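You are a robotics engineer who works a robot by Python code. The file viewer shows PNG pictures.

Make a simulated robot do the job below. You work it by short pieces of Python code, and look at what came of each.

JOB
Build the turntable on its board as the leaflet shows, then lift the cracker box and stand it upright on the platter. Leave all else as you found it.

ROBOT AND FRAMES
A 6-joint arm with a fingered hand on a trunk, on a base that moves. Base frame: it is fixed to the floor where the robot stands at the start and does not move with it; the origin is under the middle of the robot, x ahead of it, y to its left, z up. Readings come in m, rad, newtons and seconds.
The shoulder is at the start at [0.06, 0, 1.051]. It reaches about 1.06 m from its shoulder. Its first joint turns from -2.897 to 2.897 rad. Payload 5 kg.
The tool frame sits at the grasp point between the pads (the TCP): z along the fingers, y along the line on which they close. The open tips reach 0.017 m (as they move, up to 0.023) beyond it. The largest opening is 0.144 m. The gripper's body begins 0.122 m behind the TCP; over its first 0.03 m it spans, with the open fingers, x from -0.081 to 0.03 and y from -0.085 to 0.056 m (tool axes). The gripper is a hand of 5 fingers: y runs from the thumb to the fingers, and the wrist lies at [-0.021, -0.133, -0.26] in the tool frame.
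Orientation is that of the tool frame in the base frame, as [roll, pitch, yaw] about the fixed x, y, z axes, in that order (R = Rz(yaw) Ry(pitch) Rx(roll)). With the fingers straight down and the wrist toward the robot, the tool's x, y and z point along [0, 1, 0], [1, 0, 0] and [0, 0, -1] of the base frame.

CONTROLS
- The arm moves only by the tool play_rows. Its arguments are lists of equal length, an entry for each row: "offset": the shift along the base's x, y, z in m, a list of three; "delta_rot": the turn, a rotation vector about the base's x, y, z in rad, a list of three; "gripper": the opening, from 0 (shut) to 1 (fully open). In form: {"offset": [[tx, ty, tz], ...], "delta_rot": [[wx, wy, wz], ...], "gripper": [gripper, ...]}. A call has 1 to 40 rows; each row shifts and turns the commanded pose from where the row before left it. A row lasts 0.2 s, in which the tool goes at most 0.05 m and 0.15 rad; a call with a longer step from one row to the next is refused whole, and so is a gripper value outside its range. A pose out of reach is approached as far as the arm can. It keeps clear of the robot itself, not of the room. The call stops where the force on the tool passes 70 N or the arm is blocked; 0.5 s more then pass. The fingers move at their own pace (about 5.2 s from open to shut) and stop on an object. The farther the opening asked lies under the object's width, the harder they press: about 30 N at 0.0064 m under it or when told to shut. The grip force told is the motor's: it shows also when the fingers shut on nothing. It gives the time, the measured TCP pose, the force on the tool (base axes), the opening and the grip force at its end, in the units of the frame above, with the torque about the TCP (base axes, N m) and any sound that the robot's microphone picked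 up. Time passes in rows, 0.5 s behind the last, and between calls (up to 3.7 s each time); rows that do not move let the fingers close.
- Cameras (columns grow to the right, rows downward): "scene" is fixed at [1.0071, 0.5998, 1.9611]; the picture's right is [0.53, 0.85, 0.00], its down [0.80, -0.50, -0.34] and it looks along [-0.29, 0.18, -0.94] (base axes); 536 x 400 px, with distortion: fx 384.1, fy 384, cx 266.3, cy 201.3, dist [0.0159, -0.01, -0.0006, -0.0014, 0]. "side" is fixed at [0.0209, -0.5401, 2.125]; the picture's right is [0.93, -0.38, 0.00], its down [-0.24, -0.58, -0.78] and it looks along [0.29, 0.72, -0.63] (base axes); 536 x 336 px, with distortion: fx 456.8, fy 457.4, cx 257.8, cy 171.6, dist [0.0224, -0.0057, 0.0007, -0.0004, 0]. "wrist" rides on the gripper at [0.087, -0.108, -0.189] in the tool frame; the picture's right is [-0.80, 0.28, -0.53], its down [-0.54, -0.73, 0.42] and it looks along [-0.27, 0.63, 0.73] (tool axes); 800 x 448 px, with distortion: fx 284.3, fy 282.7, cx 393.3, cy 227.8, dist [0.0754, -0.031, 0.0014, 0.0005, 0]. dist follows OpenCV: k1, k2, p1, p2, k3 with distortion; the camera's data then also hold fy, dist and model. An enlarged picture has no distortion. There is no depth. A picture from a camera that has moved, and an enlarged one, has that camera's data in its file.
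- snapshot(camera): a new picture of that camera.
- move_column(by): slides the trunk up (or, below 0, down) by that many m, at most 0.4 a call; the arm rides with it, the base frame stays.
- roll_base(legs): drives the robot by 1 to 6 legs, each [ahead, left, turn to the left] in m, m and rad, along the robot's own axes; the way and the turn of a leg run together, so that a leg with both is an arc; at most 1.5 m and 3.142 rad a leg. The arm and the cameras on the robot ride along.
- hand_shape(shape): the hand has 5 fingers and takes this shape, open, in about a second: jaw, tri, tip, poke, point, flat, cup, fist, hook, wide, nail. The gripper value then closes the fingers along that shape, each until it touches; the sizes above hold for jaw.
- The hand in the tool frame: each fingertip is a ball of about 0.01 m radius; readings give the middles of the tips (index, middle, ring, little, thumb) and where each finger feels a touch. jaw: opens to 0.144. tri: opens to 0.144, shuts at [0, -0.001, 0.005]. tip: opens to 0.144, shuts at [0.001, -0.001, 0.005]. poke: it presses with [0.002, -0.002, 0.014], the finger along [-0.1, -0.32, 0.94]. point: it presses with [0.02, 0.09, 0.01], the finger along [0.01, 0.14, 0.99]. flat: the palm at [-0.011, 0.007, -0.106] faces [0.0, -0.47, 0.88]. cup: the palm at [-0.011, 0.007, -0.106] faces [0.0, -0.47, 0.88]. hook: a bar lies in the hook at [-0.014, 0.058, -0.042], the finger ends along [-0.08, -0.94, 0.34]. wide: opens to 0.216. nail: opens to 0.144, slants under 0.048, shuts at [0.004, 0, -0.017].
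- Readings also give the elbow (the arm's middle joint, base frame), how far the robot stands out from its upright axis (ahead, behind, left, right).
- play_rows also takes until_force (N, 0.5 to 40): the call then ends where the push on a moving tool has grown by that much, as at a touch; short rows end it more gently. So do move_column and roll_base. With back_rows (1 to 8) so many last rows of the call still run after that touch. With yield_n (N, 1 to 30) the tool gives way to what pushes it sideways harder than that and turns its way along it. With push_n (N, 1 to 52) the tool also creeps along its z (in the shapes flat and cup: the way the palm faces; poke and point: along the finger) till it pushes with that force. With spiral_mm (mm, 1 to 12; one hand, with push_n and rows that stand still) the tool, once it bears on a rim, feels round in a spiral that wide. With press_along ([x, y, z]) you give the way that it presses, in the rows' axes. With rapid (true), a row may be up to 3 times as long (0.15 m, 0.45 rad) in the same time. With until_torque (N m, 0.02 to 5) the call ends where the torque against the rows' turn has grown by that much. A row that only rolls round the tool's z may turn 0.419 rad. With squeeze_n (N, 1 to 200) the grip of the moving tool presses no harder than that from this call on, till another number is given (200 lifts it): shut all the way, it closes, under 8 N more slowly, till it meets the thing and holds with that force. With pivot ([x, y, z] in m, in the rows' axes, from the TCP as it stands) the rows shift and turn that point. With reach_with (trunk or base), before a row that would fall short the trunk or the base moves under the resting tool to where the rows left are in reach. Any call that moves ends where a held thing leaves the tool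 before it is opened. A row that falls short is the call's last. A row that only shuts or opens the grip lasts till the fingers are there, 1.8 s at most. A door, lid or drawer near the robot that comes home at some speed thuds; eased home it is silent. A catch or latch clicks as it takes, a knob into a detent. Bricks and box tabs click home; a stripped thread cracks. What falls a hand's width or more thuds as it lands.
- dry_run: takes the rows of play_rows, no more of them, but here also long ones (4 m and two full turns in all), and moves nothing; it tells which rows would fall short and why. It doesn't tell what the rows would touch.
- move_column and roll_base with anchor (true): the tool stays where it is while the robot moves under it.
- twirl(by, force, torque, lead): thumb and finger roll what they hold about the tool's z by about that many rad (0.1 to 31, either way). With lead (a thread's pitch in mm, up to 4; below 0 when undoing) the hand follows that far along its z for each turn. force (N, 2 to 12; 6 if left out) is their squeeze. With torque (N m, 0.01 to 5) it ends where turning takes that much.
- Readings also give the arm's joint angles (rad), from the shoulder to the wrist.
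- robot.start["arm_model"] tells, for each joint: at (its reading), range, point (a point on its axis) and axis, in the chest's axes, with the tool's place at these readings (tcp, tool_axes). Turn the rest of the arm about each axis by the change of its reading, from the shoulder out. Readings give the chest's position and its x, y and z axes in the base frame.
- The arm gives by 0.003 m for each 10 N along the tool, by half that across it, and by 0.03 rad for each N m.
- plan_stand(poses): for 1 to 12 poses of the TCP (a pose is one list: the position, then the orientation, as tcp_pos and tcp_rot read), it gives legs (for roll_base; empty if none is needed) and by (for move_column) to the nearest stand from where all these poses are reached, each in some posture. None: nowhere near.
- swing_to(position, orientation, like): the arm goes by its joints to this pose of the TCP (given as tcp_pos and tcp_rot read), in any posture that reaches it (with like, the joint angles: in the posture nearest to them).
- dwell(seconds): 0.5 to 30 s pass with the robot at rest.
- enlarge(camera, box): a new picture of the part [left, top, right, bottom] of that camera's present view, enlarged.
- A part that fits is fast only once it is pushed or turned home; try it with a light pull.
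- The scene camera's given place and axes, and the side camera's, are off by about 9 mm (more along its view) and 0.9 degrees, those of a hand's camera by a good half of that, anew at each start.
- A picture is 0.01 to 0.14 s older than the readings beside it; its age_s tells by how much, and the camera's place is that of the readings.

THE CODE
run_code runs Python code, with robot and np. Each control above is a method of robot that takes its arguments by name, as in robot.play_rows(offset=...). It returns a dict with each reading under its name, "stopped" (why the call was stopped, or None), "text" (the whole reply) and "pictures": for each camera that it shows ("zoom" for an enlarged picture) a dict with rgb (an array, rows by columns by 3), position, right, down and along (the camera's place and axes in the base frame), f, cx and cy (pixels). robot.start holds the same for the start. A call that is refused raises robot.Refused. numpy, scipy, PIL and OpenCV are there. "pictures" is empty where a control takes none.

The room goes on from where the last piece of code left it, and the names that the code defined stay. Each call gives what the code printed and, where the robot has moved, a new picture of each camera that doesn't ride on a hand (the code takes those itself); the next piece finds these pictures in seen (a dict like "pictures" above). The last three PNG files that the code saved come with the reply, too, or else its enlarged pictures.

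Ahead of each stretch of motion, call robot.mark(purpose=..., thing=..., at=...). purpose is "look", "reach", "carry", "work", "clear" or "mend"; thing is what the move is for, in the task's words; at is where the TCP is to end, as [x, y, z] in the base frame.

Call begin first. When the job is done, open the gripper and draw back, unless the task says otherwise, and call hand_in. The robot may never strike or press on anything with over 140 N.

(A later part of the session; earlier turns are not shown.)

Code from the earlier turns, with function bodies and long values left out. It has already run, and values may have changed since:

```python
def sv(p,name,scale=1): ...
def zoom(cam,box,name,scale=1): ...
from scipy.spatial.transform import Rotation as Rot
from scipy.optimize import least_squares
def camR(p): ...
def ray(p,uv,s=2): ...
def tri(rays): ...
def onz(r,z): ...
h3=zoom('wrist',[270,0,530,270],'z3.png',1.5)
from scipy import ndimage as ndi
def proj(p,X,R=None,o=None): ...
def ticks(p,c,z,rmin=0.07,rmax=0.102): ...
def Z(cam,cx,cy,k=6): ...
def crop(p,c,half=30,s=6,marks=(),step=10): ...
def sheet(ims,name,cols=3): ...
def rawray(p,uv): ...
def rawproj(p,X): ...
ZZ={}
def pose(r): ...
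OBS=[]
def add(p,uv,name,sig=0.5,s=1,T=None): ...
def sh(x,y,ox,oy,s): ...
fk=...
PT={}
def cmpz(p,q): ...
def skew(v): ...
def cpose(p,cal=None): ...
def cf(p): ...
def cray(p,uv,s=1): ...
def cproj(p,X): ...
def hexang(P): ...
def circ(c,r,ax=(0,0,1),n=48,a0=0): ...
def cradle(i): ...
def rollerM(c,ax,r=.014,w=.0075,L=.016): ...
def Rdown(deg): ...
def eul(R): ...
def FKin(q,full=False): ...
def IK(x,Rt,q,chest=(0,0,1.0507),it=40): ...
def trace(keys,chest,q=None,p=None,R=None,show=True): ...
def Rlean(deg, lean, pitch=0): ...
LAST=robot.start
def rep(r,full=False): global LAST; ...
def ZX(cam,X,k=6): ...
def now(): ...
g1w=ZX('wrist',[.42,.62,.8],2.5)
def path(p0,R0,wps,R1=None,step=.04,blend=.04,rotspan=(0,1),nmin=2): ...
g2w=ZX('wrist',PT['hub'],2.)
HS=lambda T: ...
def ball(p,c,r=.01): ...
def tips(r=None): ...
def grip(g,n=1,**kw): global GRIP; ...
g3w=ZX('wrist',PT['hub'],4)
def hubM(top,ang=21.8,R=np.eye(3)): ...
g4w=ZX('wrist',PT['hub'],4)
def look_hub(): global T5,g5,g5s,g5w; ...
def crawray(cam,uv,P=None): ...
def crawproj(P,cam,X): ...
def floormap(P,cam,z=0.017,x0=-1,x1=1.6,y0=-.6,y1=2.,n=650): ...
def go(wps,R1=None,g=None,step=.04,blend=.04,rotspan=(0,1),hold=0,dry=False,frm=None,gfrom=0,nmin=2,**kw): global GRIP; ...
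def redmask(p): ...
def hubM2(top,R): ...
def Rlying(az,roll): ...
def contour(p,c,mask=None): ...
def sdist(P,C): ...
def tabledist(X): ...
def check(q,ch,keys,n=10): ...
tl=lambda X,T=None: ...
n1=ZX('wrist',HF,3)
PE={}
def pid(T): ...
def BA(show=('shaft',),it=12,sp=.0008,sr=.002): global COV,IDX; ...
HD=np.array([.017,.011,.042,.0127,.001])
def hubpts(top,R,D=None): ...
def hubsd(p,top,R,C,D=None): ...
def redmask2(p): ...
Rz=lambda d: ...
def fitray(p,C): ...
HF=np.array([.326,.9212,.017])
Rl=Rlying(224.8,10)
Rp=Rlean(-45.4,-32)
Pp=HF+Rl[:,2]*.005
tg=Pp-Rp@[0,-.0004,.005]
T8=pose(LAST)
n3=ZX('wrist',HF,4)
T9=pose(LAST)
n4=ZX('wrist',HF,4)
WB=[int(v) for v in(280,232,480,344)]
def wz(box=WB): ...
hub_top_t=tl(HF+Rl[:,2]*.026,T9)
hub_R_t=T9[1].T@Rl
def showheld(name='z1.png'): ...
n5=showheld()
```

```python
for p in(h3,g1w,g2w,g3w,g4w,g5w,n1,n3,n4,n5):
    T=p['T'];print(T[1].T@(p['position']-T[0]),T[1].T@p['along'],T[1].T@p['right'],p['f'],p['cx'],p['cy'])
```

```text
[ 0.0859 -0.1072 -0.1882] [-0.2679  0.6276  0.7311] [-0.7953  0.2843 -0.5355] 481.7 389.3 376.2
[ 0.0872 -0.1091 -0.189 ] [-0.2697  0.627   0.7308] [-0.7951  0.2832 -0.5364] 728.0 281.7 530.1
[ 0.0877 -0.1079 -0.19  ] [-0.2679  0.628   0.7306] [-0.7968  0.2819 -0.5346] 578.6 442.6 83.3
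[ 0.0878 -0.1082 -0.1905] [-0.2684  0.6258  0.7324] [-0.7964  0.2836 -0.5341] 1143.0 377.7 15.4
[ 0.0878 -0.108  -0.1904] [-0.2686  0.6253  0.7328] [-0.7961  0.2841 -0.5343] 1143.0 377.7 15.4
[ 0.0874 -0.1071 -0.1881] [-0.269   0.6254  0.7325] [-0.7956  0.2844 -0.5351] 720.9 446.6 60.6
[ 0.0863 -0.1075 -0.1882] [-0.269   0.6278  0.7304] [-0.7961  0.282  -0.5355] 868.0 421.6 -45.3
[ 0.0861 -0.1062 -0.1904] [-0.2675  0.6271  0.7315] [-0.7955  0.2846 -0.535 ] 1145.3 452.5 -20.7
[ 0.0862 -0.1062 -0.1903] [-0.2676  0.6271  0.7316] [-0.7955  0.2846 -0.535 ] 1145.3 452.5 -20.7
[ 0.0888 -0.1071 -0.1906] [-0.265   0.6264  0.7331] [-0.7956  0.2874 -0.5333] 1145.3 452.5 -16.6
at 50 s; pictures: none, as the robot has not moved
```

```python
WP=[h3,g1w,g2w,g3w,g5w,n1,n3,n5]
MO=np.array([.087,-.108,-.189]);MR=Rot.from_matrix([p['T'][1].T@camR(p) for p in WP]).mean().as_matrix()
def camT(p):
    if 'camT' not in p:
        R=camR(p)@MR.T;p['camT']=(np.array(p['position'])-R@MO,R)
    return p['camT']
def fixw(p,T):
    camT(p);p['T']=T;p['cam']='wrist';p['position']=T[0]+T[1]@MO;R=T[1]@MR;p['_R']=R;p['right'],p['down'],p['along']=R.T;return p
def fuse(Ta,Tb): return (Ta[0]+Tb[0])/2,Rot.from_matrix([Ta[1],Tb[1]]).mean().as_matrix()
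FU={}
for p in WP+[ZZ['M1','wrist'],g4w,n4]:
    k=pid(p['T']);FU.setdefault(k,fuse(p['T'],camT(p)));fixw(p,FU[k])
OBS[:]=[(p,uv,n,s,None if T is None else FU.get(pid(T),T)) for p,uv,n,s,T in OBS];PE.clear()
BA(('hub','shaft','B1'),sp=.0007,sr=.0015)
def TT():
    if 'fused' not in LAST:
        p=robot.snapshot(camera='wrist')['pictures']['wrist'];LAST['fused']=fuse(pose(LAST),camT(p))
    return LAST['fused']
def wz(box=WB): return fixw(robot.enlarge(camera='wrist',box=box)['pictures']['zoom'],TT())
def wx(X,k=4): return fixw(ZX('wrist',X,k),TT())
# hub in the tool frame
HD[:]=[.017,.011,.0415,.0127,.001]
p=n5;T=p['T'];C=contour(p,(390,220));C=C[(C[:,1]<288)]
hub_top_t=tl(HF+Rl[:,2]*.026,n4['T']);hub_R_t=n4['T'][1].T@Rl
def hp(x): return hub_top_t+x[:3],hub_R_t@Rot.from_rotvec(x[3:]).as_matrix()
def F(x):
    t,R=hp(x);return np.r_[hubsd(p,T[0]+T[1]@t,T[1]@R,C)*.2,x[:3]/.002,x[3:5]/.02]
S=least_squares(F,np.zeros(6),x_scale=[.001]*3+[.02]*3);print(S.x,np.sqrt(np.mean(S.fun[:-5]**2))*5)
hub_top_t,hub_R_t=hp(S.x);print(hub_top_t,hub_R_t)
M=hubpts(T[0]+T[1]@hub_top_t,T[1]@hub_R_t)
crop(p,(410,230),140,4,[cproj(p,m) for m in M]+[cproj(p,np.array([M[1][i],M[2][i]])) for i in range(6)],50).save('z1.png')
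for k in range(6):
    R_=Rz(21.8+60*k)@hub_R_t.T;yw=np.degrees(np.arctan2(R_[1,1],R_[0,1]))
    if not 0<yw<180: continue
    for cz in(.9,.97,1.05):
        qq,*rest=check(np.array([-1.295,0.133,0.0,1.789,-1.105,1.435,1.274]),(0,0,cz),[((.62,.42,.93),R_),((.718,.446,.88),R_),((.718,.446,.83),R_)])
        print(k,round(yw),cz,qq.round(2),np.round(rest,3),(FKin(qq,True)[2][3:]+[0,0,cz]).round(2).tolist())
```

```text
scene [-2.5 -1.7 -8. ] [ 0.57 -0.19  0.84] -0.0007
side [0.4 0.1 0.9] [ 0.64 -0.5  -0.51] 0.0007
wrist [ 2.6 -1.3  5.2] [-0.38 -0.02 -0.27] 0.0003
rms 0.35134696406926097 step 6.66996732821667e-16
 pose [0.0359 0.6208 0.9975] [-0.3  0.2 -0.2 -0.5  0.8 -0.1]
 pose [0.035  0.6206 0.8478] [ 0.2 -0.2 -0.5  0.1  0.3  0.4]
 pose [0.4958 0.2507 0.8159] [ 0.3  0.5  0.7 -0.2 -0.4 -0.2]
 pose [0.4928 0.2467 0.7662] [-0.1 -0.1 -0.   0.  -0.  -0. ]
 pose [0.6511 0.3899 0.8844] [ 0.  -0.3  0.   0.4  0.1 -0.1]
 pose [0.3257 0.9166 0.0692] [0. 0. 0. 0. 0. 0.]
hub [0.4948 0.249  0.7832] [0.0014 0.0008 0.0019]
shaft [0.7179 0.4459 0.8217] [0.0014 0.0008 0.0019]
B1 [0.7373 0.6787 0.7403] [0.0013 0.0009 0.002 ]
[-0.0018  0.0024  0.0061  0.0292  0.0239  0.0883] 1.1763285058572908
[-0.0202  0.003  -0.0009] [[ 0.1603  0.4836 -0.8605]
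 [ 0.9662 -0.2552  0.0365]
 [-0.2019 -0.8373 -0.5082]]
0 7 0.9 [-0.92  1.23  0.    0.46 -1.76  1.91 -0.1 ] [0.058 0.005 0.126 0.153] [[0.35, 0.38, 1.0], [0.52, 0.6, 0.97], [0.57, 0.56, 0.94]]
0 7 0.97 [-0.92  1.61  0.   -0.08 -1.82  2.   -0.3 ] [ 0.048  0.    -0.116  0.159] [[0.35, 0.38, 0.96], [0.52, 0.6, 0.98], [0.57, 0.56, 0.95]]
0 7 1.05 [-0.92  1.42  0.    0.45 -1.72  1.82  0.11] [0.051 0.006 0.11  0.162] [[0.36, 0.39, 1.06], [0.52, 0.6, 0.98], [0.57, 0.56, 0.95]]
1 67 0.9 [-0.78  0.55  0.    1.65 -2.11  0.53  0.86] [0.    0.048 0.696 0.162] [[0.31, 0.24, 1.14], [0.47, 0.4, 0.98], [0.53, 0.42, 0.95]]
1 67 0.97 [-0.78  0.66  0.    1.67 -2.34  0.6   1.08] [0.    0.054 0.522 0.162] [[0.32, 0.26, 1.17], [0.47, 0.4, 0.98], [0.53, 0.42, 0.95]]
1 67 1.05 [-0.78  0.81  0.    1.65 -2.53  0.7   1.25] [0.    0.065 0.335 0.162] [[0.34, 0.28, 1.19], [0.47, 0.4, 0.98], [0.53, 0.42, 0.95]]
2 127 0.9 [-0.35  0.63  0.    1.51 -5.09  1.07  2.8 ] [ 0.     0.022 -2.301  0.162] [[0.41, 0.13, 1.13], [0.63, 0.21, 0.98], [0.64, 0.27, 0.95]]
2 127 0.97 [-0.35  0.74  0.    1.53 -4.99  1.06  2.65] [ 0.     0.034 -2.195  0.162] [[0.43, 0.13, 1.15], [0.63, 0.21, 0.98], [0.64, 0.27, 0.95]]
2 127 1.05 [-0.35  0.88  0.    1.51 -4.9   1.07  2.49] [ 0.     0.049 -2.09   0.162] [[0.45, 0.14, 1.18], [0.63, 0.21, 0.98], [0.64, 0.27, 0.95]]
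at 50 s; pictures: z1.png
```

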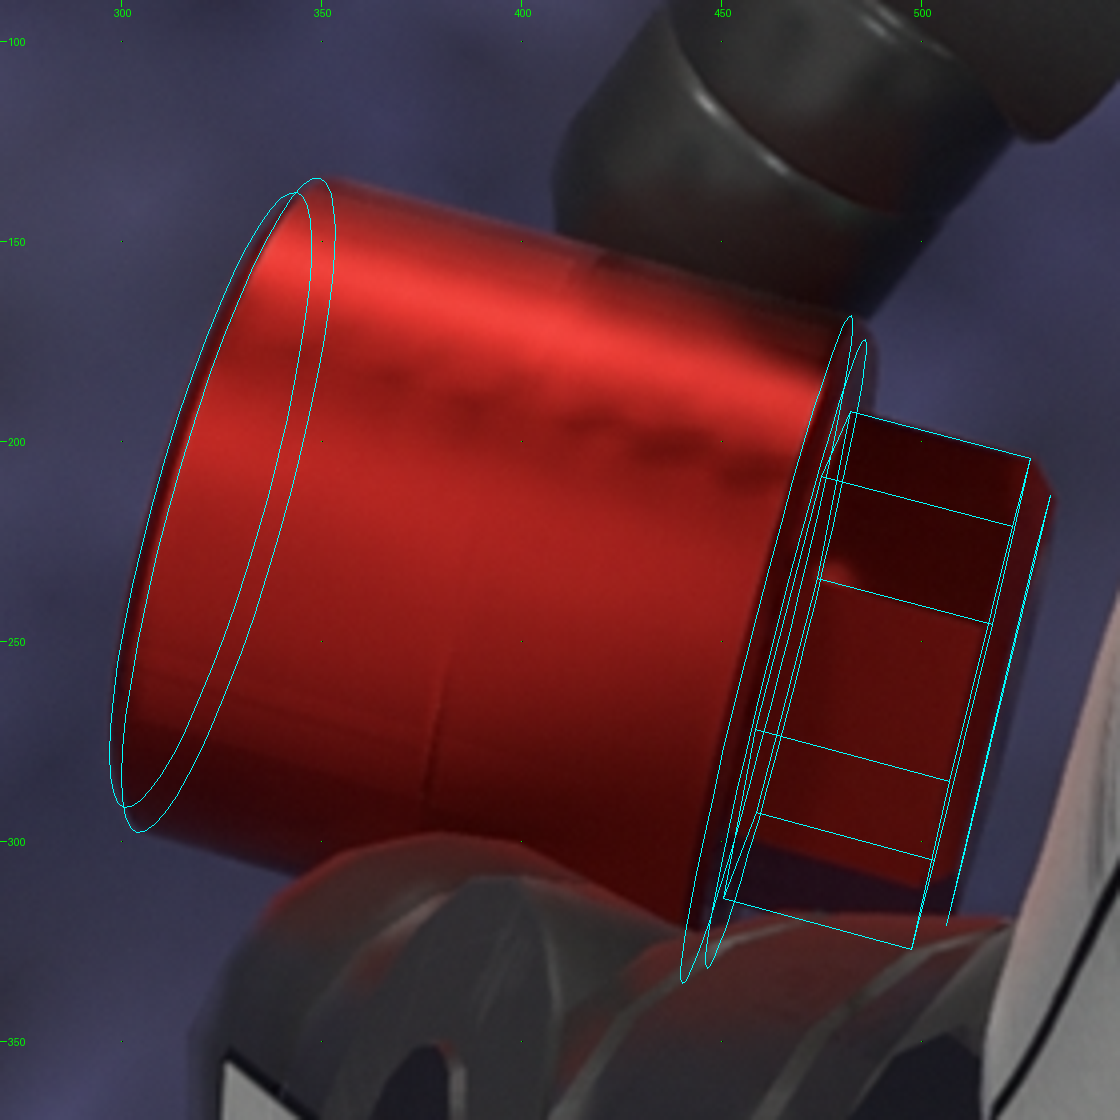

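```python
robot.mark(purpose='mend',thing='red hub',at=[-.03,.94,.93])
r=go([[.25,.99,.25],[-.03,.94,.63]],Rlean(0,0),step=.035)
assert r['stopped'] is None
n6=showheld()
```

```text
t 56.0 stop None | p [-0.0283  0.9395  0.6302] yaw 0.24 z [-0.0016 -0.     -1.    ] | F [0.0, -0.3, -0.2] M [0.0, -0.01, 0.0] w 0.0305 ff 4.8
   fingertips [[-0.0005, 0.025, 0.0062], [-0.012, -0.0041, -0.0814], [-0.0366, -0.0062, -0.0911], [-0.0519, -0.0076, -0.0974], [0.0021, -0.0262, 0.0041]]
   touch [[0.0005, 0.0175, 0.0057], None, None, None, [-0.0003, -0.0179, 0.0052]]
   joint angles [-1.136, 0.03, 0.0, 1.801, -1.014, 1.292, 1.011]
   joints allow a turn about the tool's z of [1.396, -2.793]
   chest position [-0.4167, 0.5064, 0.6063]
at 56 s; pictures: scene, side, z1.png
```

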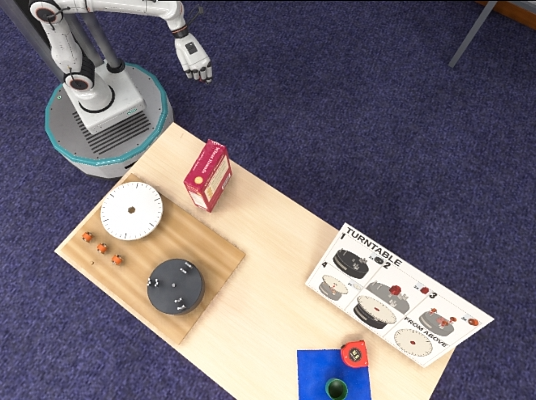

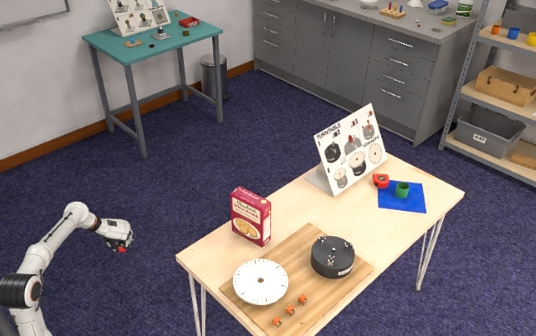

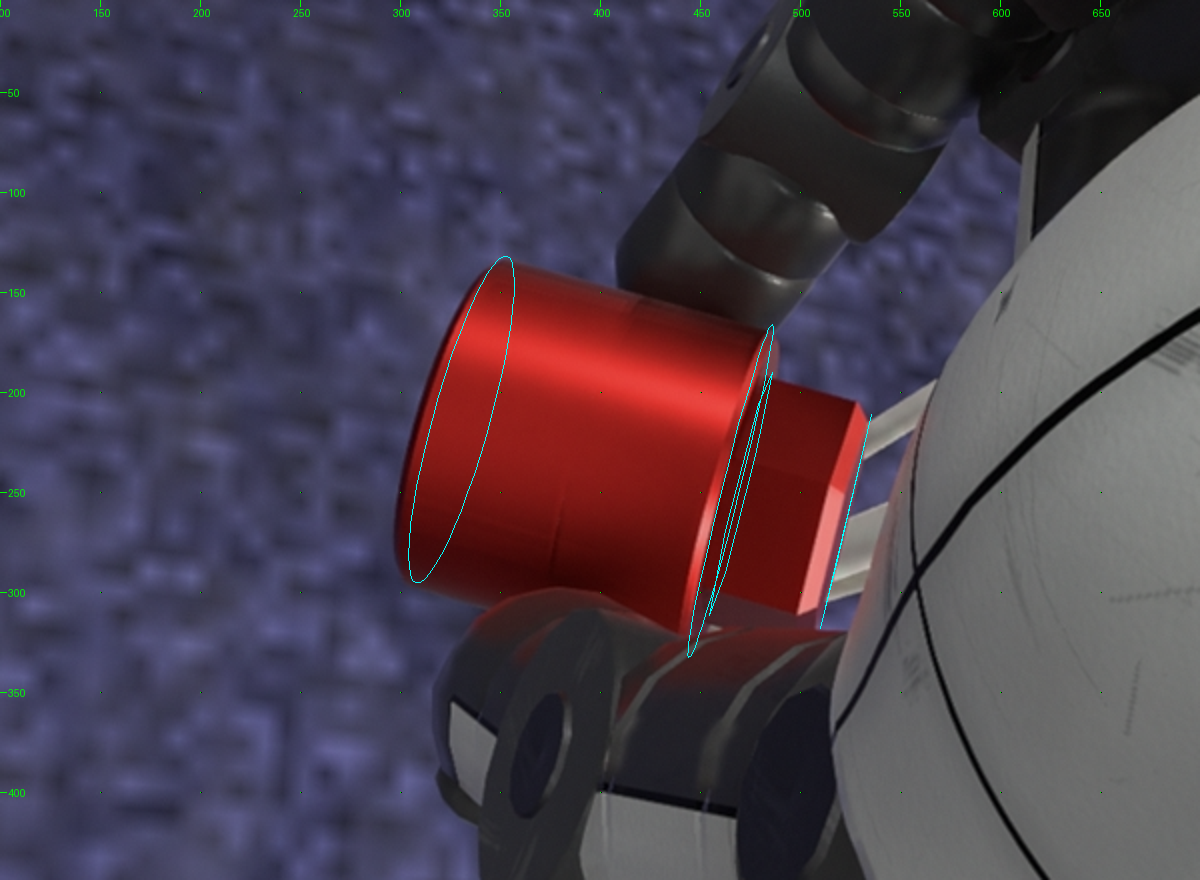

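```python
r=rep(robot.move_column(by=.295));assert r['stopped'] is None
robot.mark(purpose='mend',thing='red hub',at=[.39,.43,.925])
r=rep(robot.roll_base(legs=[[.42,-.51,0]]));print(r['robot x, y, heading'],r['chest axes'])
n7=showheld()
Ri=Rz(81.8)@hub_R_t.T
tg=PT['shaft']+[0,0,HD[2]+.02]-Ri@hub_top_t;print(tg)
print(check(np.array(LAST['joint angles']),LAST['chest position'],[((.68,.44,.925),Ri),(tg,Ri)]))
go([[.68,.44,.925],tg],Ri,dry=True,rotspan=(0,.9))
```

```text
t 60.1 stop None | p [-0.0286  0.9405  0.9243] yaw 0.24 z [-0.0016 -0.     -1.    ] | F [0.6, 0.2, -0.7] M [0.01, -0.01, 0.0] w 0.0296 ff 4.9
   fingertips [[-0.0005, 0.025, 0.0062], [-0.012, -0.0041, -0.0814], [-0.0366, -0.0062, -0.0911], [-0.0519, -0.0076, -0.0974], [0.0001, -0.0263, 0.0046]]
   touch [[0.0003, 0.0168, 0.0057], None, None, None, [-0.0004, -0.0164, 0.0049]]
   joint angles [-1.134, 0.03, 0.0, 1.801, -1.014, 1.292, 1.009]
   chest position [-0.4167, 0.5059, 0.9004]
t 63.9 stop None | p [0.3911 0.424  0.9243] yaw -0.27 z [-0.0026 -0.001  -1.    ] | F [-0.1, 0.1, -0.6] M [0.01, 0.02, 0.01] w 0.0295 ff 5.2
   fingertips [[-0.0005, 0.025, 0.0062], [-0.012, -0.0041, -0.0814], [-0.0366, -0.0062, -0.0911], [-0.0519, -0.0076, -0.0974], [0.0001, -0.0263, 0.0046]]
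   touch [[0.0003, 0.0174, 0.0061], None, None, None, [0.0001, -0.0172, 0.0046]]
   joint angles [-1.136, 0.03, 0.0, 1.801, -1.014, 1.292, 1.011]
   chest position [-0.0008, -0.0078, 0.9011]
[0.0016, -0.0101, -0.02] [[0.9999, -0.0151, -0.0001], [0.0151, 0.9999, -0.0016], [0.0001, 0.0016, 1.0]]
[0.7083 0.4474 0.8652]
(array([-0.8046,  0.5012,  0.    ,  1.6235, -1.947 ,  0.5226,  0.7003]), np.float64(7.82756706220558e-06), np.float64(0.050900418368734), np.float64(0.7990755296508478), np.float64(0.1973830434139371))
17 every row is in reach
fingertips at the last pose, as now bent (base frame): [[0.722, 0.467, 0.863], [0.647, 0.465, 0.917], [0.649, 0.46, 0.943], [0.65, 0.458, 0.96], [0.701, 0.42, 0.862]]
at 64 s; pictures: scene, side, z1.png
```

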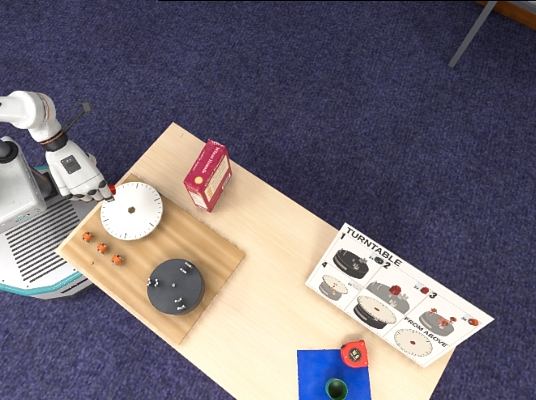

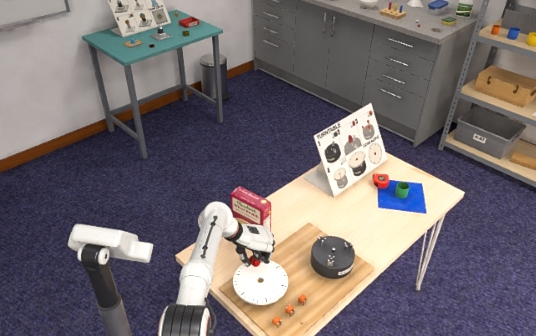

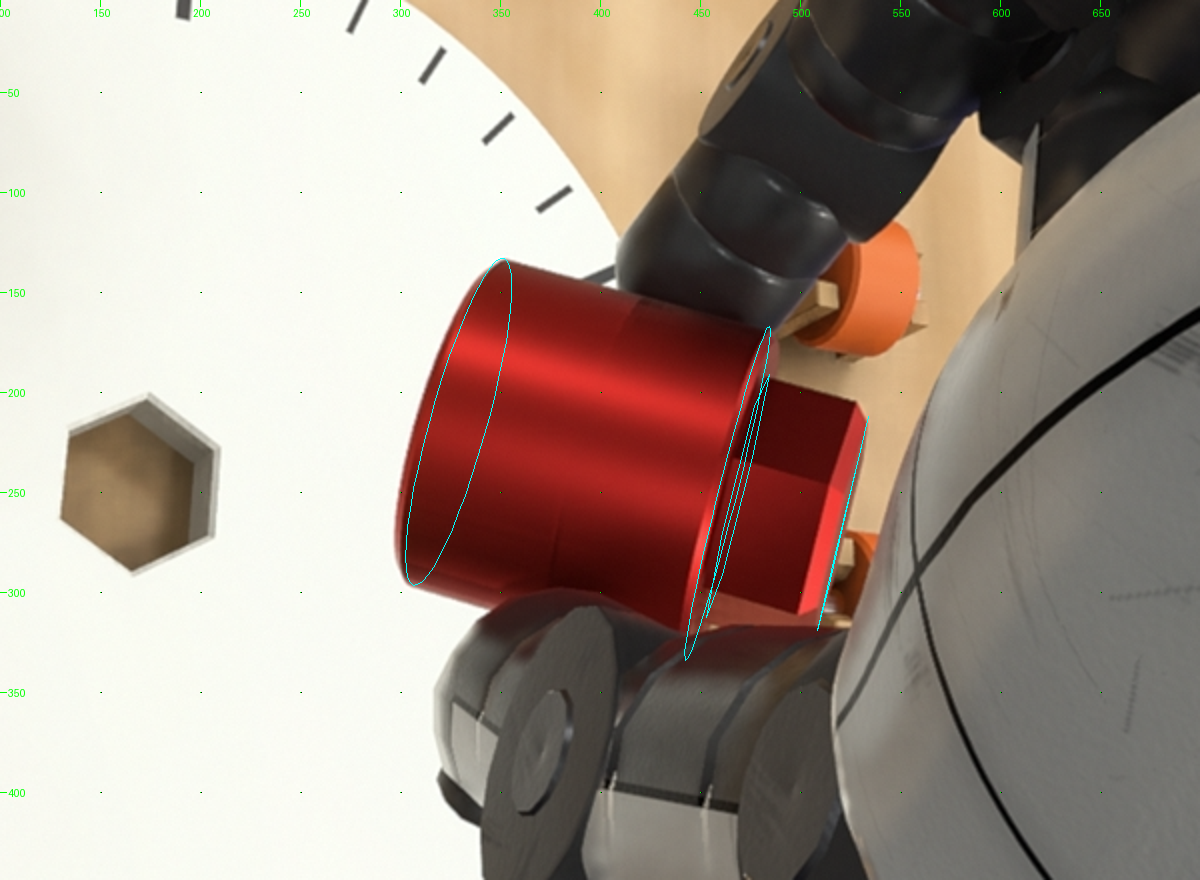

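```python
def findscrews(p,T,search=12):
    g=np.asarray(p['rgb']).astype(float).mean(2);pr=cproj(p,HS(T))
    bg=ndi.median_filter(g,11);d=np.clip(g-bg,0,None)*(bg<130)
    sm=ndi.gaussian_filter(np.minimum(d,50),2.5)
    best=max(((ndi.map_coordinates(sm,(pr+[dx,dy])[:,::-1].T,order=1).clip(0,8).sum()+.01*ndi.map_coordinates(sm,(pr+[dx,dy])[:,::-1].T,order=1).sum(),dx,dy) for dx in range(-search,search+1) for dy in range(-search,search+1)))
    out=[];Y,X=np.mgrid[:g.shape[0],:g.shape[1]]
    for q in pr+best[1:]:
        for k in range(4):
            w=d*(np.hypot(X-q[0],Y-q[1])<4.8);q=np.array([(w*X).sum(),(w*Y).sum()])/max(w.sum(),1e-9)
        out.append(q)
    return np.array(out),pr
def plate(cams=('scene',),use=True):
    T=TT();ims=[]
    for c in cams:
        p=ZX(c,np.mean(HS(T),0));o,pr=findscrews(p,T);e=o-pr;ok=np.abs(e-e.mean(0)).max()<1.3
        print(c,'plate off',e.mean(0).round(2),'spread',np.abs(e-e.mean(0)).max().round(2),ok)
        if ok and use:
            for i in range(4): add(p,o[i],f'hs{i}',.6,1,T)
        ims.append(crop(p,pr.mean(0),80,3,list(o),40))
    return ims
def wticks(p,use=True):
    g=np.asarray(p['rgb']).astype(float).mean(2);bg=ndi.median_filter(g,21);d=np.clip(bg-g,0,None)
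    lab,n=ndi.label((d>45)&(bg>170),np.ones((3,3)));B=[]
    for i in range(1,n+1):
        m=lab==i
        if m.sum()>=8:
            m2=ndi.binary_dilation(m,iterations=1);ring=ndi.binary_dilation(m,iterations=4)&~ndi.binary_dilation(m,iterations=3)
            if g[ring].min()>150 and not(ring[0].any() or ring[-1].any() or ring[:,0].any() or ring[:,-1].any()): B.append(ndi.center_of_mass(d*m2)[::-1])
    B=np.array(B);pr=cproj(p,[PT[f'tick{i}'] for i in range(36)])
    D=B[None]-pr[:,None];j=np.linalg.norm(D,axis=2).argmin(1);e=D[np.arange(36),j];m=np.median(e[np.linalg.norm(e,axis=1)<12],0)
    ok=np.linalg.norm(e-m,axis=1)<2.5;print('ticks',ok.sum(),m)
    if use:
        for i in np.where(ok)[0]: add(p,B[j[i]],f'tick{i}',.8)
    return crop(p,(400,224),(400,224),1,list(B[j[ok]]),100)
T10=TT();ims=plate(('scene','side'))
TK=np.array([PT[f'tick{i}'] for i in range(36)]);PC=TK.mean(0)
g10=wx(PC,2);ims.append(wticks(g10));sheet(ims,'z1.png')
h10s=ZX('side',T10[0]);h10c=ZX('scene',T10[0]);h10w=wz()
BA(('shaft',),sp=.0007,sr=.0015)
tg=PT['shaft']+[0,0,HD[2]+.02]-Ri@hub_top_t
robot.mark(purpose='carry',thing='red hub',at=(tg-[0,0,.033]).tolist())
go([[.68,.44,.925],tg],Ri,rotspan=(0,.9),step=.035)
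def lookhub():
    T=TT();top=T[0]+T[1]@hub_top_t;R=T[1]@hub_R_t
    ps=[ZX('scene',top),ZX('side',top),wx(top-[0,0,.04],3.5)]
    fks=[PT['fk'+k] for k in fk]+[PT['shaft']]
    sheet([crop(p,cproj(p,top-[0,0,.03])[0],70,6,[cproj(p,m) for m in hubM2(top,R)]+list(cproj(p,fks)),20) for p in ps[:2]],'z2.png')
    p=ps[2];crop(p,(400,224),(400,224),2,[cproj(p,m) for m in hubM2(top,R)]+list(cproj(p,fks)),50).save('z3.png')
    return T,ps
T11,P11=lookhub()
```

```text
scene plate off [-0.77  1.51] spread 0.13 True
side plate off [-0.19  2.22] spread 0.24 True
ticks 28 [-0.7772 -0.9062]
scene [-2.5 -1.5 -8. ] [ 0.56 -0.18  0.83] -0.0004
side [1.4 0.6 1.7] [ 0.65 -0.52 -0.51] 0.0006
wrist [ 2.5 -1.2  5.8] [-0.38 -0.01 -0.28] 0.0004
rms 0.32775966124155104 step 6.35002373855903e-16
 pose [0.0359 0.6208 0.9975] [-0.4  0.3 -0.1 -0.5  0.9 -0. ]
 pose [0.035  0.6206 0.8478] [ 0.1 -0.  -0.4  0.1  0.3  0.4]
 pose [0.4958 0.2507 0.8159] [ 0.3  0.6  1.  -0.5 -0.1 -0.1]
 pose [0.4928 0.2467 0.7662] [-0.  -0.1 -0.   0.  -0.  -0. ]
 pose [0.6511 0.3899 0.8844] [-0.  -0.3  0.1  0.5 -0.  -0.1]
 pose [0.3257 0.9166 0.0692] [0. 0. 0. 0. 0. 0.]
 pose [0.3906 0.4243 0.9243] [ 0.  -0.5 -0.5  0.1 -0.4 -0.2]
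shaft [0.7183 0.4459 0.8213] [0.0012 0.0008 0.0018]
t 68.4 stop None | p [0.708  0.4461 0.8647] yaw 67.10 z [ 0.7982 -0.3176 -0.5119] | F [-0.2, 0.3, -0.7] M [0.02, 0.01, 0.0] w 0.0295 ff 5.2
   fingertips [[-0.0005, 0.025, 0.0062], [-0.012, -0.0041, -0.0814], [-0.0366, -0.0062, -0.0911], [-0.0519, -0.0076, -0.0974], [0.0001, -0.0263, 0.0046]]
   touch [[-0.0011, 0.017, 0.006], None, None, None, [0.0001, -0.0163, 0.0054]]
   joint angles [-0.815, 0.49, 0.0, 1.632, -1.946, 0.511, 0.709]
   joints allow a turn about the tool's z of [2.269, 0.0]
   chest position [-0.0008, -0.0075, 0.9012]
at 68 s; pictures: scene, side, z2.png, z3.png
```

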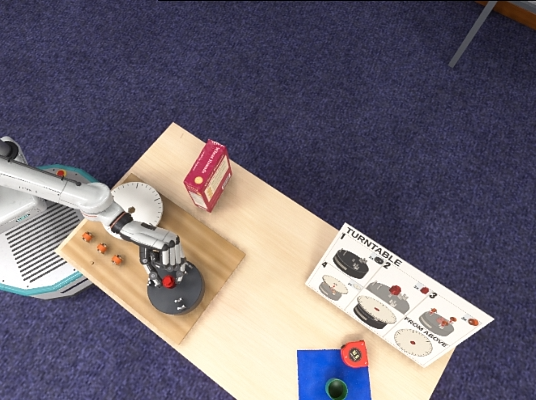

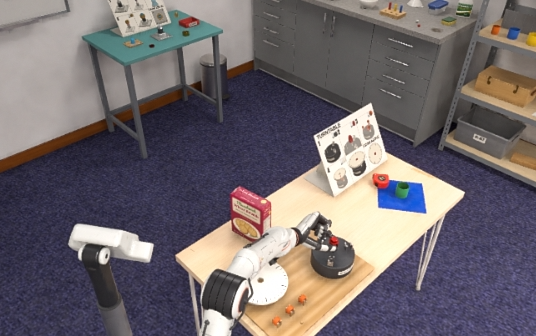

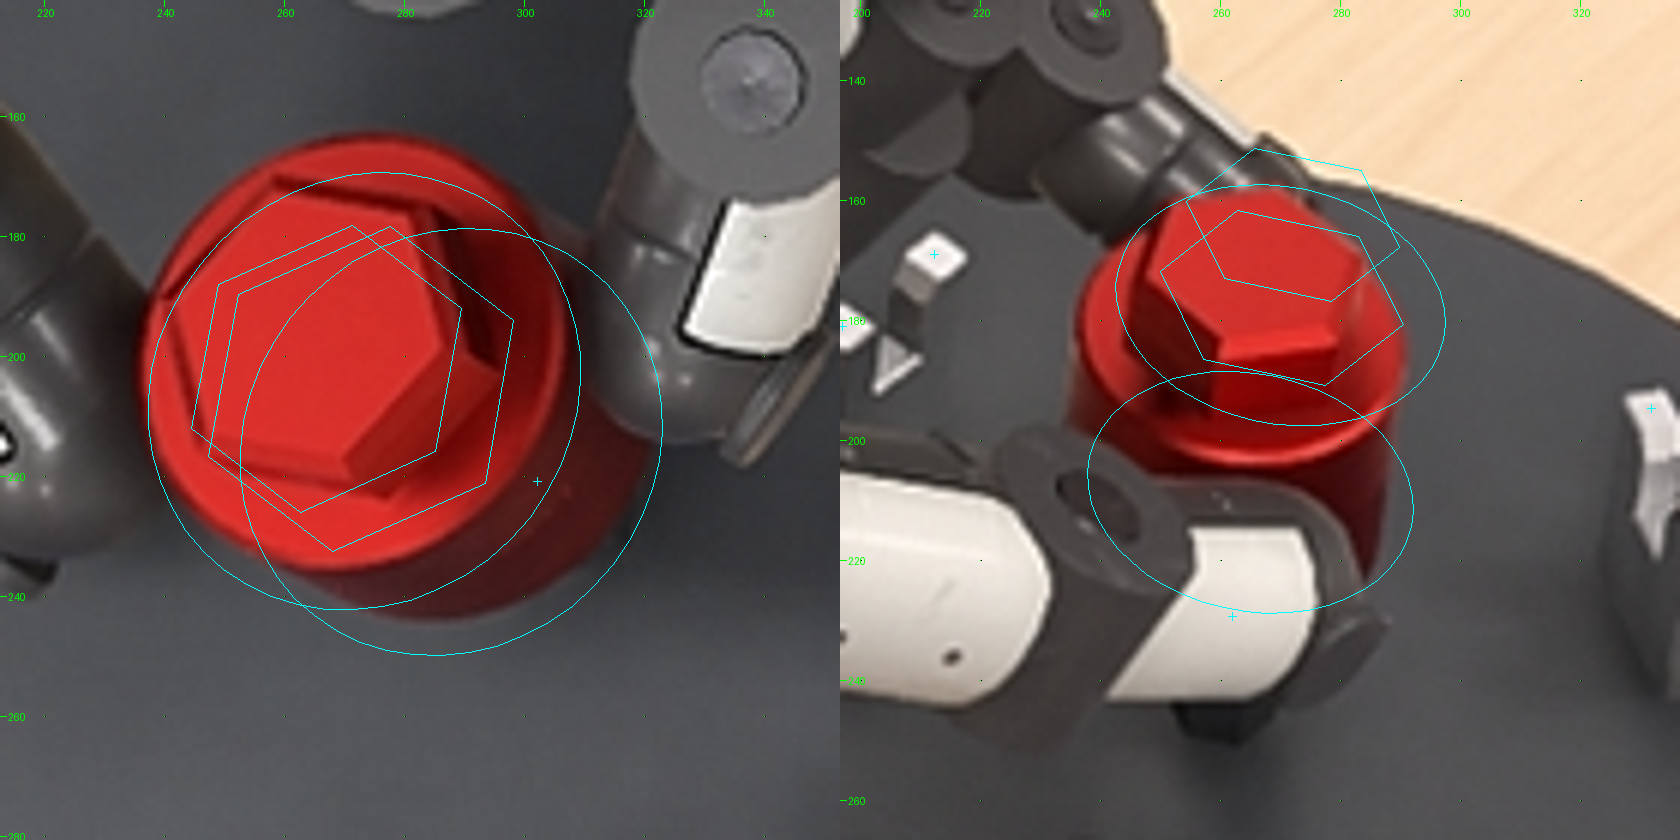

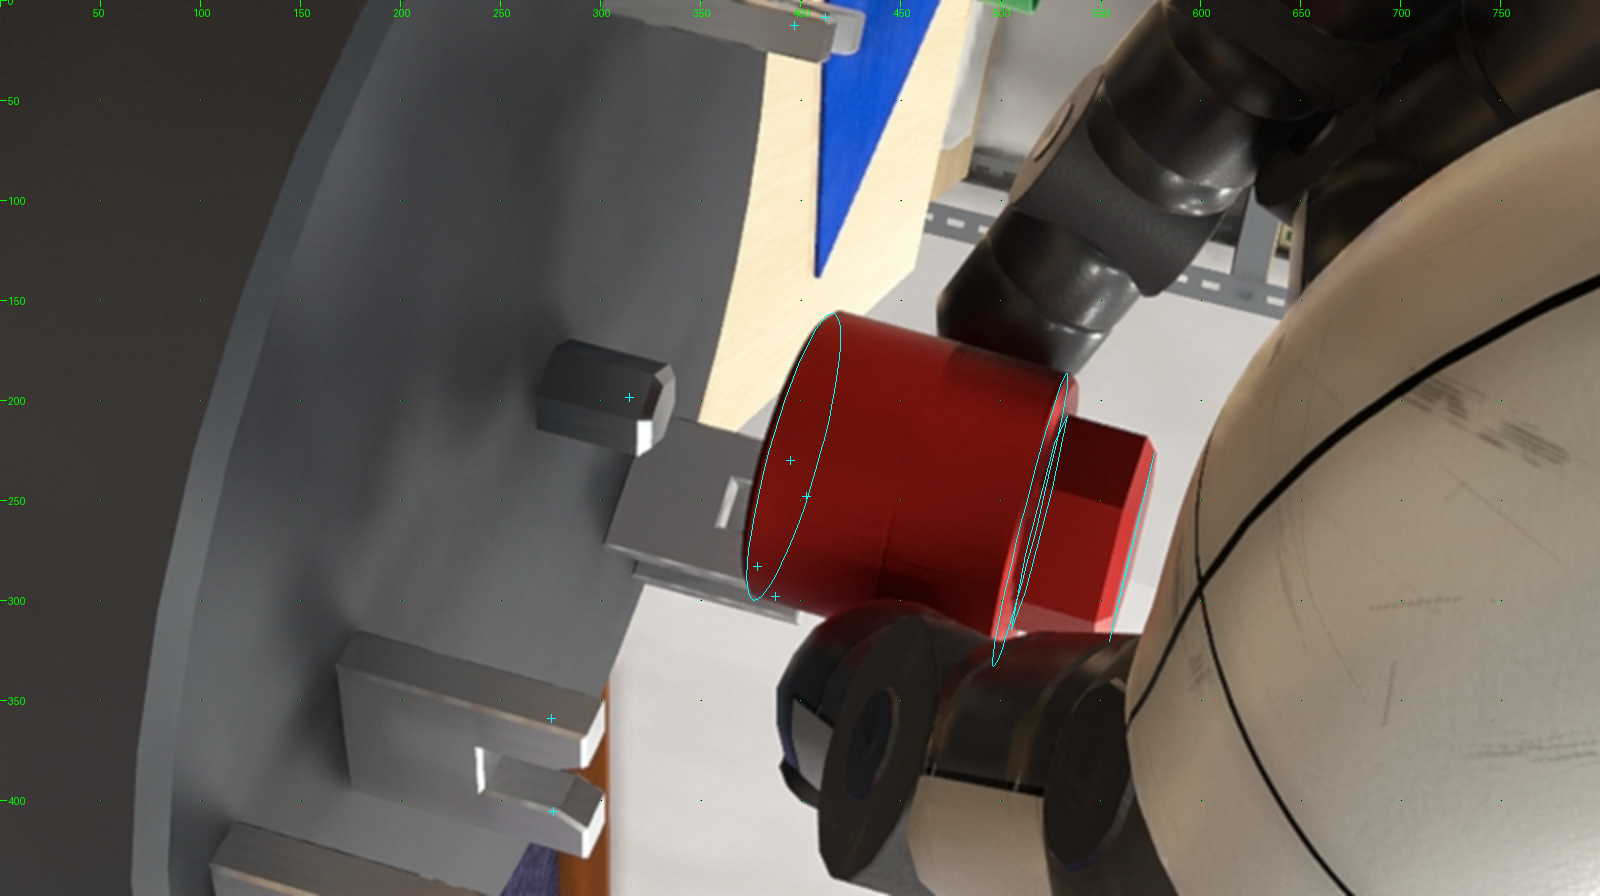

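```python
def enh(p):
    q=dict(p);im=np.asarray(p['rgb']).astype(float);g=im[...,0]*.6+im[...,1]*.9
    gx=ndi.gaussian_gradient_magnitude(g,.6);q['rgb']=np.clip(im+np.clip(gx*14,0,140)[...,None]*[0,1,1],0,255);return q
top=T11[0]+T11[1]@hub_top_t
sheet([crop(enh(P11[0]),(266,196),35,10,step=5),crop(enh(P11[1]),(266,172),35,10,step=5)],'z1.png')
w11=wx(PT['shaft']+[0,0,.01],2.2)
crop(w11,(400,224),(200,224),3,list(cproj(w11,[PT['fk'+k] for k in fk]+[PT['shaft']])),50).save('z2.png')
print({k:cproj(w11,PT['fk'+k])[0].round() for k in fk})
```

```text
{'Ao0': array([438.,  43.]), 'Ao1': array([447.,  44.]), 'Ai0': array([425., 104.]), 'Ai1': array([435., 102.]), 'Bo0': array([315., 388.]), 'Bo1': array([317., 417.]), 'Bi0': array([348., 323.]), 'Bi1': array([348., 353.]), 'Ci0': array([423., 242.]), 'Ci1': array([413., 275.]), 'Co0': array([428., 253.]), 'Co1': array([419., 285.])}
at 68 s; pictures: z1.png, z2.png
```

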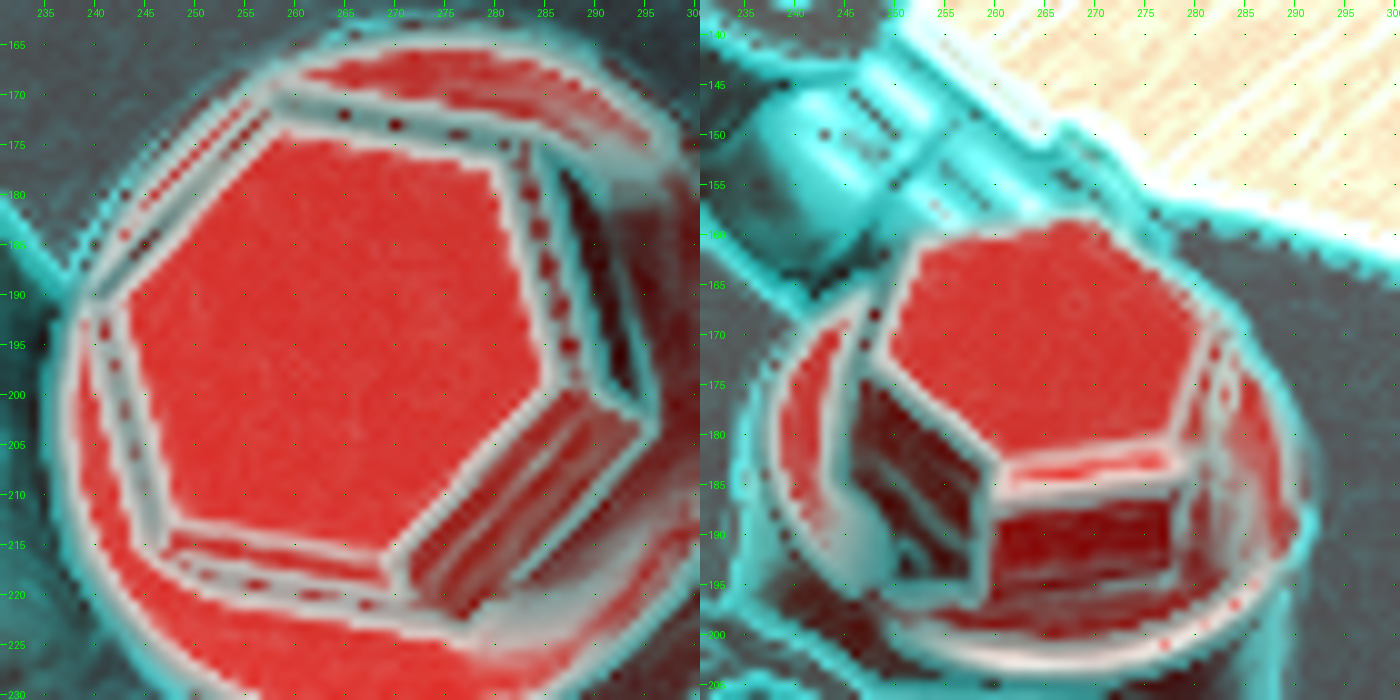

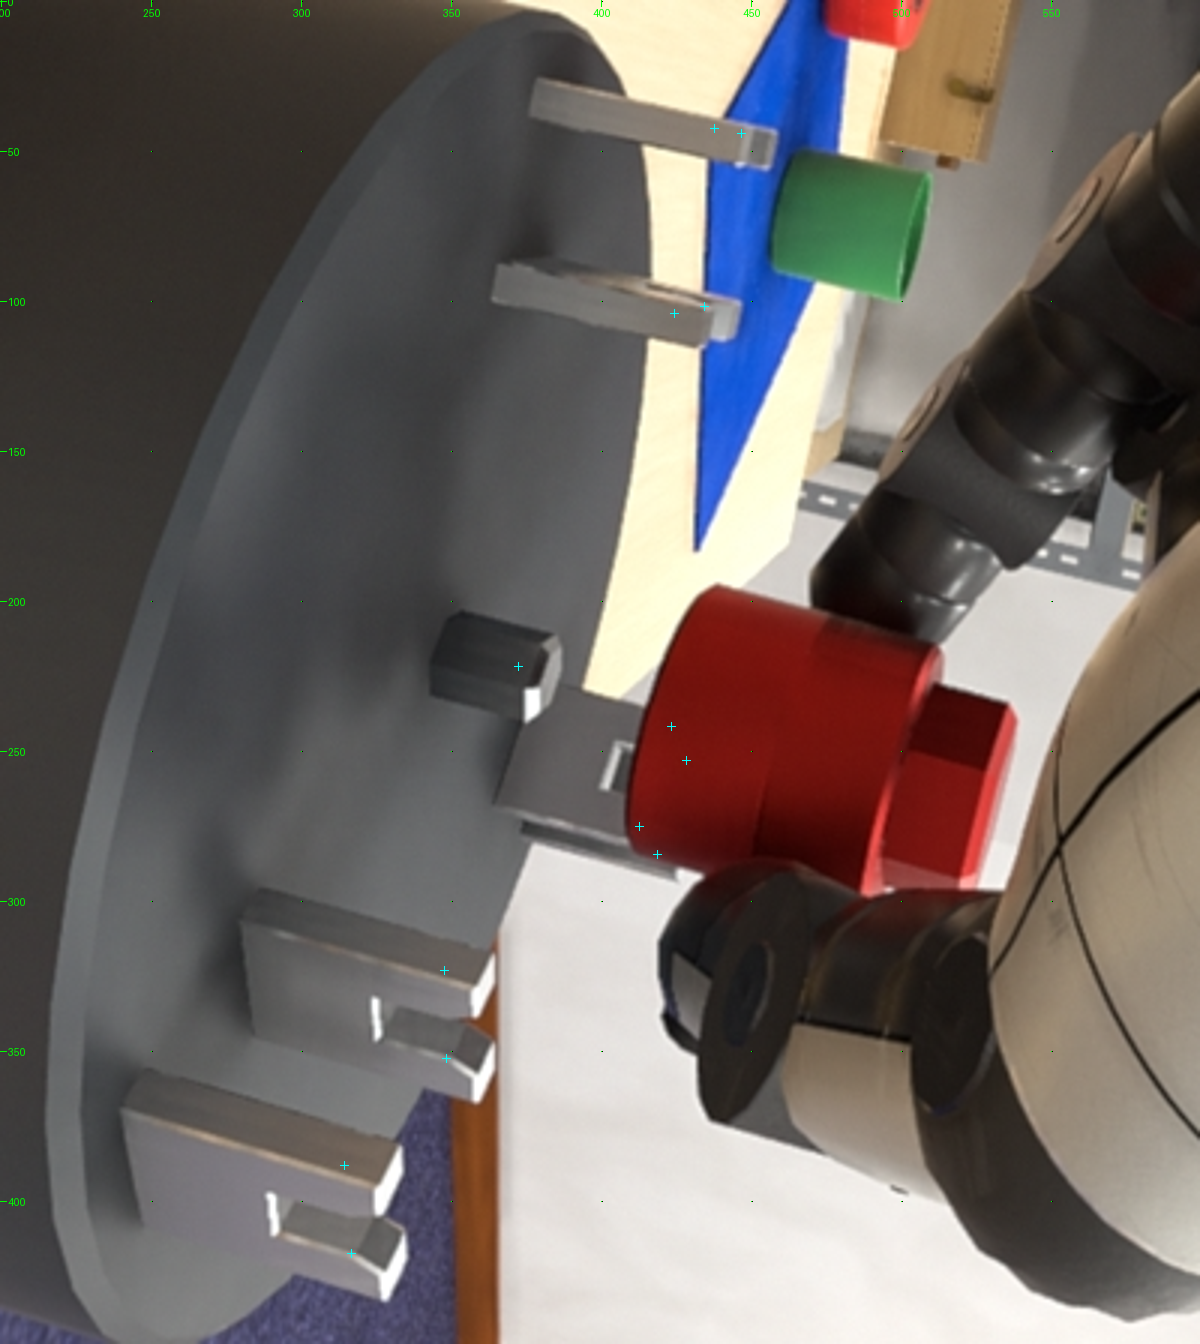

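```python
for n,q in {'fkAo0':(743,144),'fkAo1':(772,150),'fkAi0':(708,326),'fkAi1':(736,319),'shaft':(550,677),'fkBi0':(483,985),'fkBi1':(483,1074),'fkBo0':(388,1181),'fkBo1':(393,1268)}.items(): add(w11,sh(*q,200,0,3),n,.9)
Vs=np.array([sh(*q,231,161,10) for q in[(273,127),(497,163),(556,388),(389,560),(166,521),(107,301)]])
Vd=np.array([sh(*q,231,137,10) for q in[(213,241),(390,212),(508,323),(472,441),(298,462),(178,358)]])
add(P11[0],Vs.mean(0),'hubt',.4,1,T11);add(P11[1],Vd.mean(0),'hubt',.4,1,T11);add(P11[2],cproj(P11[2],top)[0],'hubt',1.5,1,T11)
BA(('shaft','hubt','B1','hs0'),sp=.0007,sr=.0015)
def TC_(T):
    e=PE.get(pid(T),np.zeros(6));return T[0]+e[:3],Rot.from_rotvec(e[3:]).as_matrix()@T[1]
Tc=TC_(T11);topw=Tc[0]+Tc[1]@PT['hubt'];print(topw,topw-PT['shaft'])
print(hexang([onz(cray(P11[0],v),topw[2]) for v in Vs]),hexang([onz(cray(P11[1],v),topw[2]) for v in Vd]))
pw=fixw(dict(P11[2]),Tc)
C0=contour(P11[0],Vs.mean(0));C0=C0[~((C0[:,0]>308)&(C0[:,1]<216))]
C1=contour(P11[1],Vd.mean(0));C1=C1[(C1[:,1]<194)|((C1[:,0]>284)&(C1[:,1]<215))]
C2=contour(pw,(450,240));C2=C2[C2[:,1]<295]
def hp(x): return topw+x[:3],Rot.from_rotvec([x[3],x[4],0]).as_matrix()@Rz(x[5])
def F(x):
    t,R=hp(x);D=np.r_[HD[0],x[6],x[7],HD[3:]];r=[hubsd(P11[0],t,R,C0,D)*.5,hubsd(P11[1],t,R,C1,D)*.5,hubsd(pw,t,R,C2,D)*.3]
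    for p,V in((P11[0],Vs),(P11[1],Vd)):
        U=cproj(p,hubpts(t,R)[0][:6]);j=np.linalg.norm(V[:,None]-U[None],axis=2).argmin(1);r.append(2*(V-U[j]).ravel())
    return np.concatenate(r)
S=least_squares(F,[0,0,0,0,0,46,.011,.0415],x_scale=[.001]*3+[.02,.02,1,.001,.001],loss='soft_l1');print(S.x,np.sqrt(np.mean(S.fun**2)))
t,R=hp(S.x);HD[1:3]=S.x[6:]
hub_top_t=Tc[1].T@(t-Tc[0]);hub_R_t=Tc[1].T@R;print(hub_top_t,hub_R_t,'bottom-shaft',t-R[:,2]*HD[2]-PT['shaft'])
sheet([crop(p,cproj(p,t-[0,0,.02])[0],h,s,[cproj(p,m) for m in hubM2(t,R)],50) for p,h,s in((P11[0],50,5),(P11[1],50,5),(pw,125,2))],'z1.png')
```

```text
scene [-3.5 -3.6 -9.8] [ 0.56 -0.15  0.91] -0.0005
side [-1.9 -1.5  1.3] [ 0.66 -0.45 -0.46] 0.0004
wrist [ 2.6 -2.3  2.9] [-0.42  0.04 -0.21] -0.0002
rms 0.3380836423507249 step 5.890744780742016e-16
 pose [0.0359 0.6208 0.9975] [-0.3  0.3 -0.1 -0.4  0.9 -0. ]
 pose [0.035  0.6206 0.8478] [ 0.3 -0.  -0.4  0.2  0.2  0.4]
 pose [0.4958 0.2507 0.8159] [ 0.2  0.7  1.3 -0.6 -0.1 -0.1]
 pose [0.4928 0.2467 0.7662] [ 0.  -0.1  0.   0.   0.  -0. ]
 pose [0.6511 0.3899 0.8844] [-0.1 -0.5  0.3  0.5 -0.2 -0.1]
 pose [0.3257 0.9166 0.0692] [0. 0. 0. 0. 0. 0.]
 pose [0.3906 0.4243 0.9243] [-0.2 -1.  -0.3 -0.  -0.3 -0.1]
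 pose [0.7075 0.4459 0.8653] [ 0.2  0.6 -0.9  0.2  0.  -0.2]
shaft [0.7166 0.4463 0.8246] [0.0008 0.0006 0.0008]
hubt [-0.0176 -0.     -0.0063] [0.0006 0.0007 0.0009]
B1 [0.7363 0.6789 0.7432] [0.0009 0.0008 0.001 ]
hs0 [-0.0058 -0.0267 -0.1772] [0.0006 0.0008 0.001 ]
[0.7108 0.4444 0.8828] [-0.0058 -0.0018  0.0581]
(array([0.7108, 0.4443]), np.float64(46.804730479104194), np.float64(0.010835561925748168)) (array([0.7108, 0.4445]), np.float64(47.06753639029409), np.float64(0.010950099857453106))
[ 0.      0.0001 -0.0003  0.0146 -0.0177 46.7938  0.011   0.0403] 1.0895765859242064
[-0.0173  0.     -0.0062] [[-0.1679  0.4942 -0.853 ]
 [ 0.9379  0.3464  0.016 ]
 [ 0.3034 -0.7974 -0.5217]] bottom-shaft [-0.0051 -0.0012  0.0175]
at 68 s; pictures: z1.png
```

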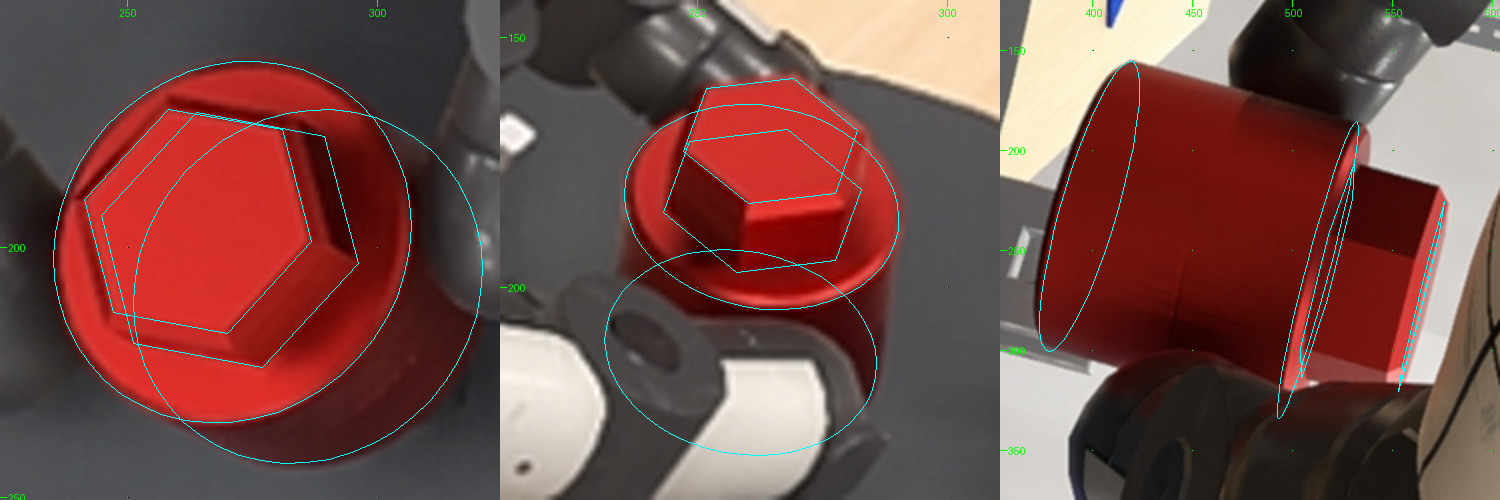

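```python
def boxdist(X):
    c=np.mean([PT[k] for k in('bxTfm','bxTfp','bxTnm','bxTnp')],0);e=(PT['bxTfm']-PT['bxTnm']);e[2]=0;e/=np.linalg.norm(e);n=np.cross(e,[0,0,1])
    d=np.atleast_2d(X)-c
    return np.sqrt(np.maximum(0,abs(d@e)-.08)**2+np.maximum(0,abs(d@n)-.032)**2+np.maximum(0,d[:,2]-.003)**2)
for ang in(21.8,81.8):
    R_=Rz(ang)@hub_R_t.T;tg=PT['shaft']+[0,0,HD[2]+.003]-R_@hub_top_t
    qq,*rest=check(np.array(LAST['joint angles']),LAST['chest position'],[(tg,R_),(tg-[0,0,.016],R_)])
    _,_,P,A=FKin(qq,True);P=P+LAST['chest position']
    print(ang,tg,qq.round(2),np.round(rest,3));print(P[3:],A[4],boxdist(P[3:]),boxdist(tg-[0,0,.016]+R_@MO),tg-[0,0,.016]+R_@MO)
_,_,P,A=FKin(np.array(LAST['joint angles']),True);P=P+LAST['chest position'];print(P[4],A[4])
p=ZX('scene',P[4]+[.03,.05,0],2.5);p2=ZX('side',P[4],3)
sheet([crop(q,(268,166),(268,166),2,[ball(q,P[4],.06),ball(q,P[5],.05),ball(q,T11[0]+T11[1]@MO,.03)],100) for q in(p,p2)],'z1.png',1)
```

```text
21.8 [0.7143 0.4493 0.85  ] [-0.91  0.79  0.    1.22 -1.65  1.07  0.32] [0.    0.055 0.964 0.168]
[[0.3161 0.3156 1.1031]
 [0.4722 0.5148 0.9857]
 [0.5358 0.508  0.9573]] [ 0.1087  0.03   -0.9936] [0.3898 0.1178 0.1214] [0.0922] [0.4954 0.53   0.8566]
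81.8 [0.7129 0.4457 0.85  ] [-0.53  0.48  0.    1.73 -4.4   0.48  2.74] [ 0.     0.026 -1.601  0.168]
[[0.3416 0.1549 1.1512]
 [0.5351 0.2689 0.9858]
 [0.5728 0.3205 0.9573]] [0.9046 0.2189 0.3657] [0.5342 0.3578 0.3114] [0.3277] [0.5335 0.2965 0.8566]
[0.4516 0.4054 1.0142] [ 0.2332 -0.2124 -0.9489]
at 68 s; pictures: z1.png
```

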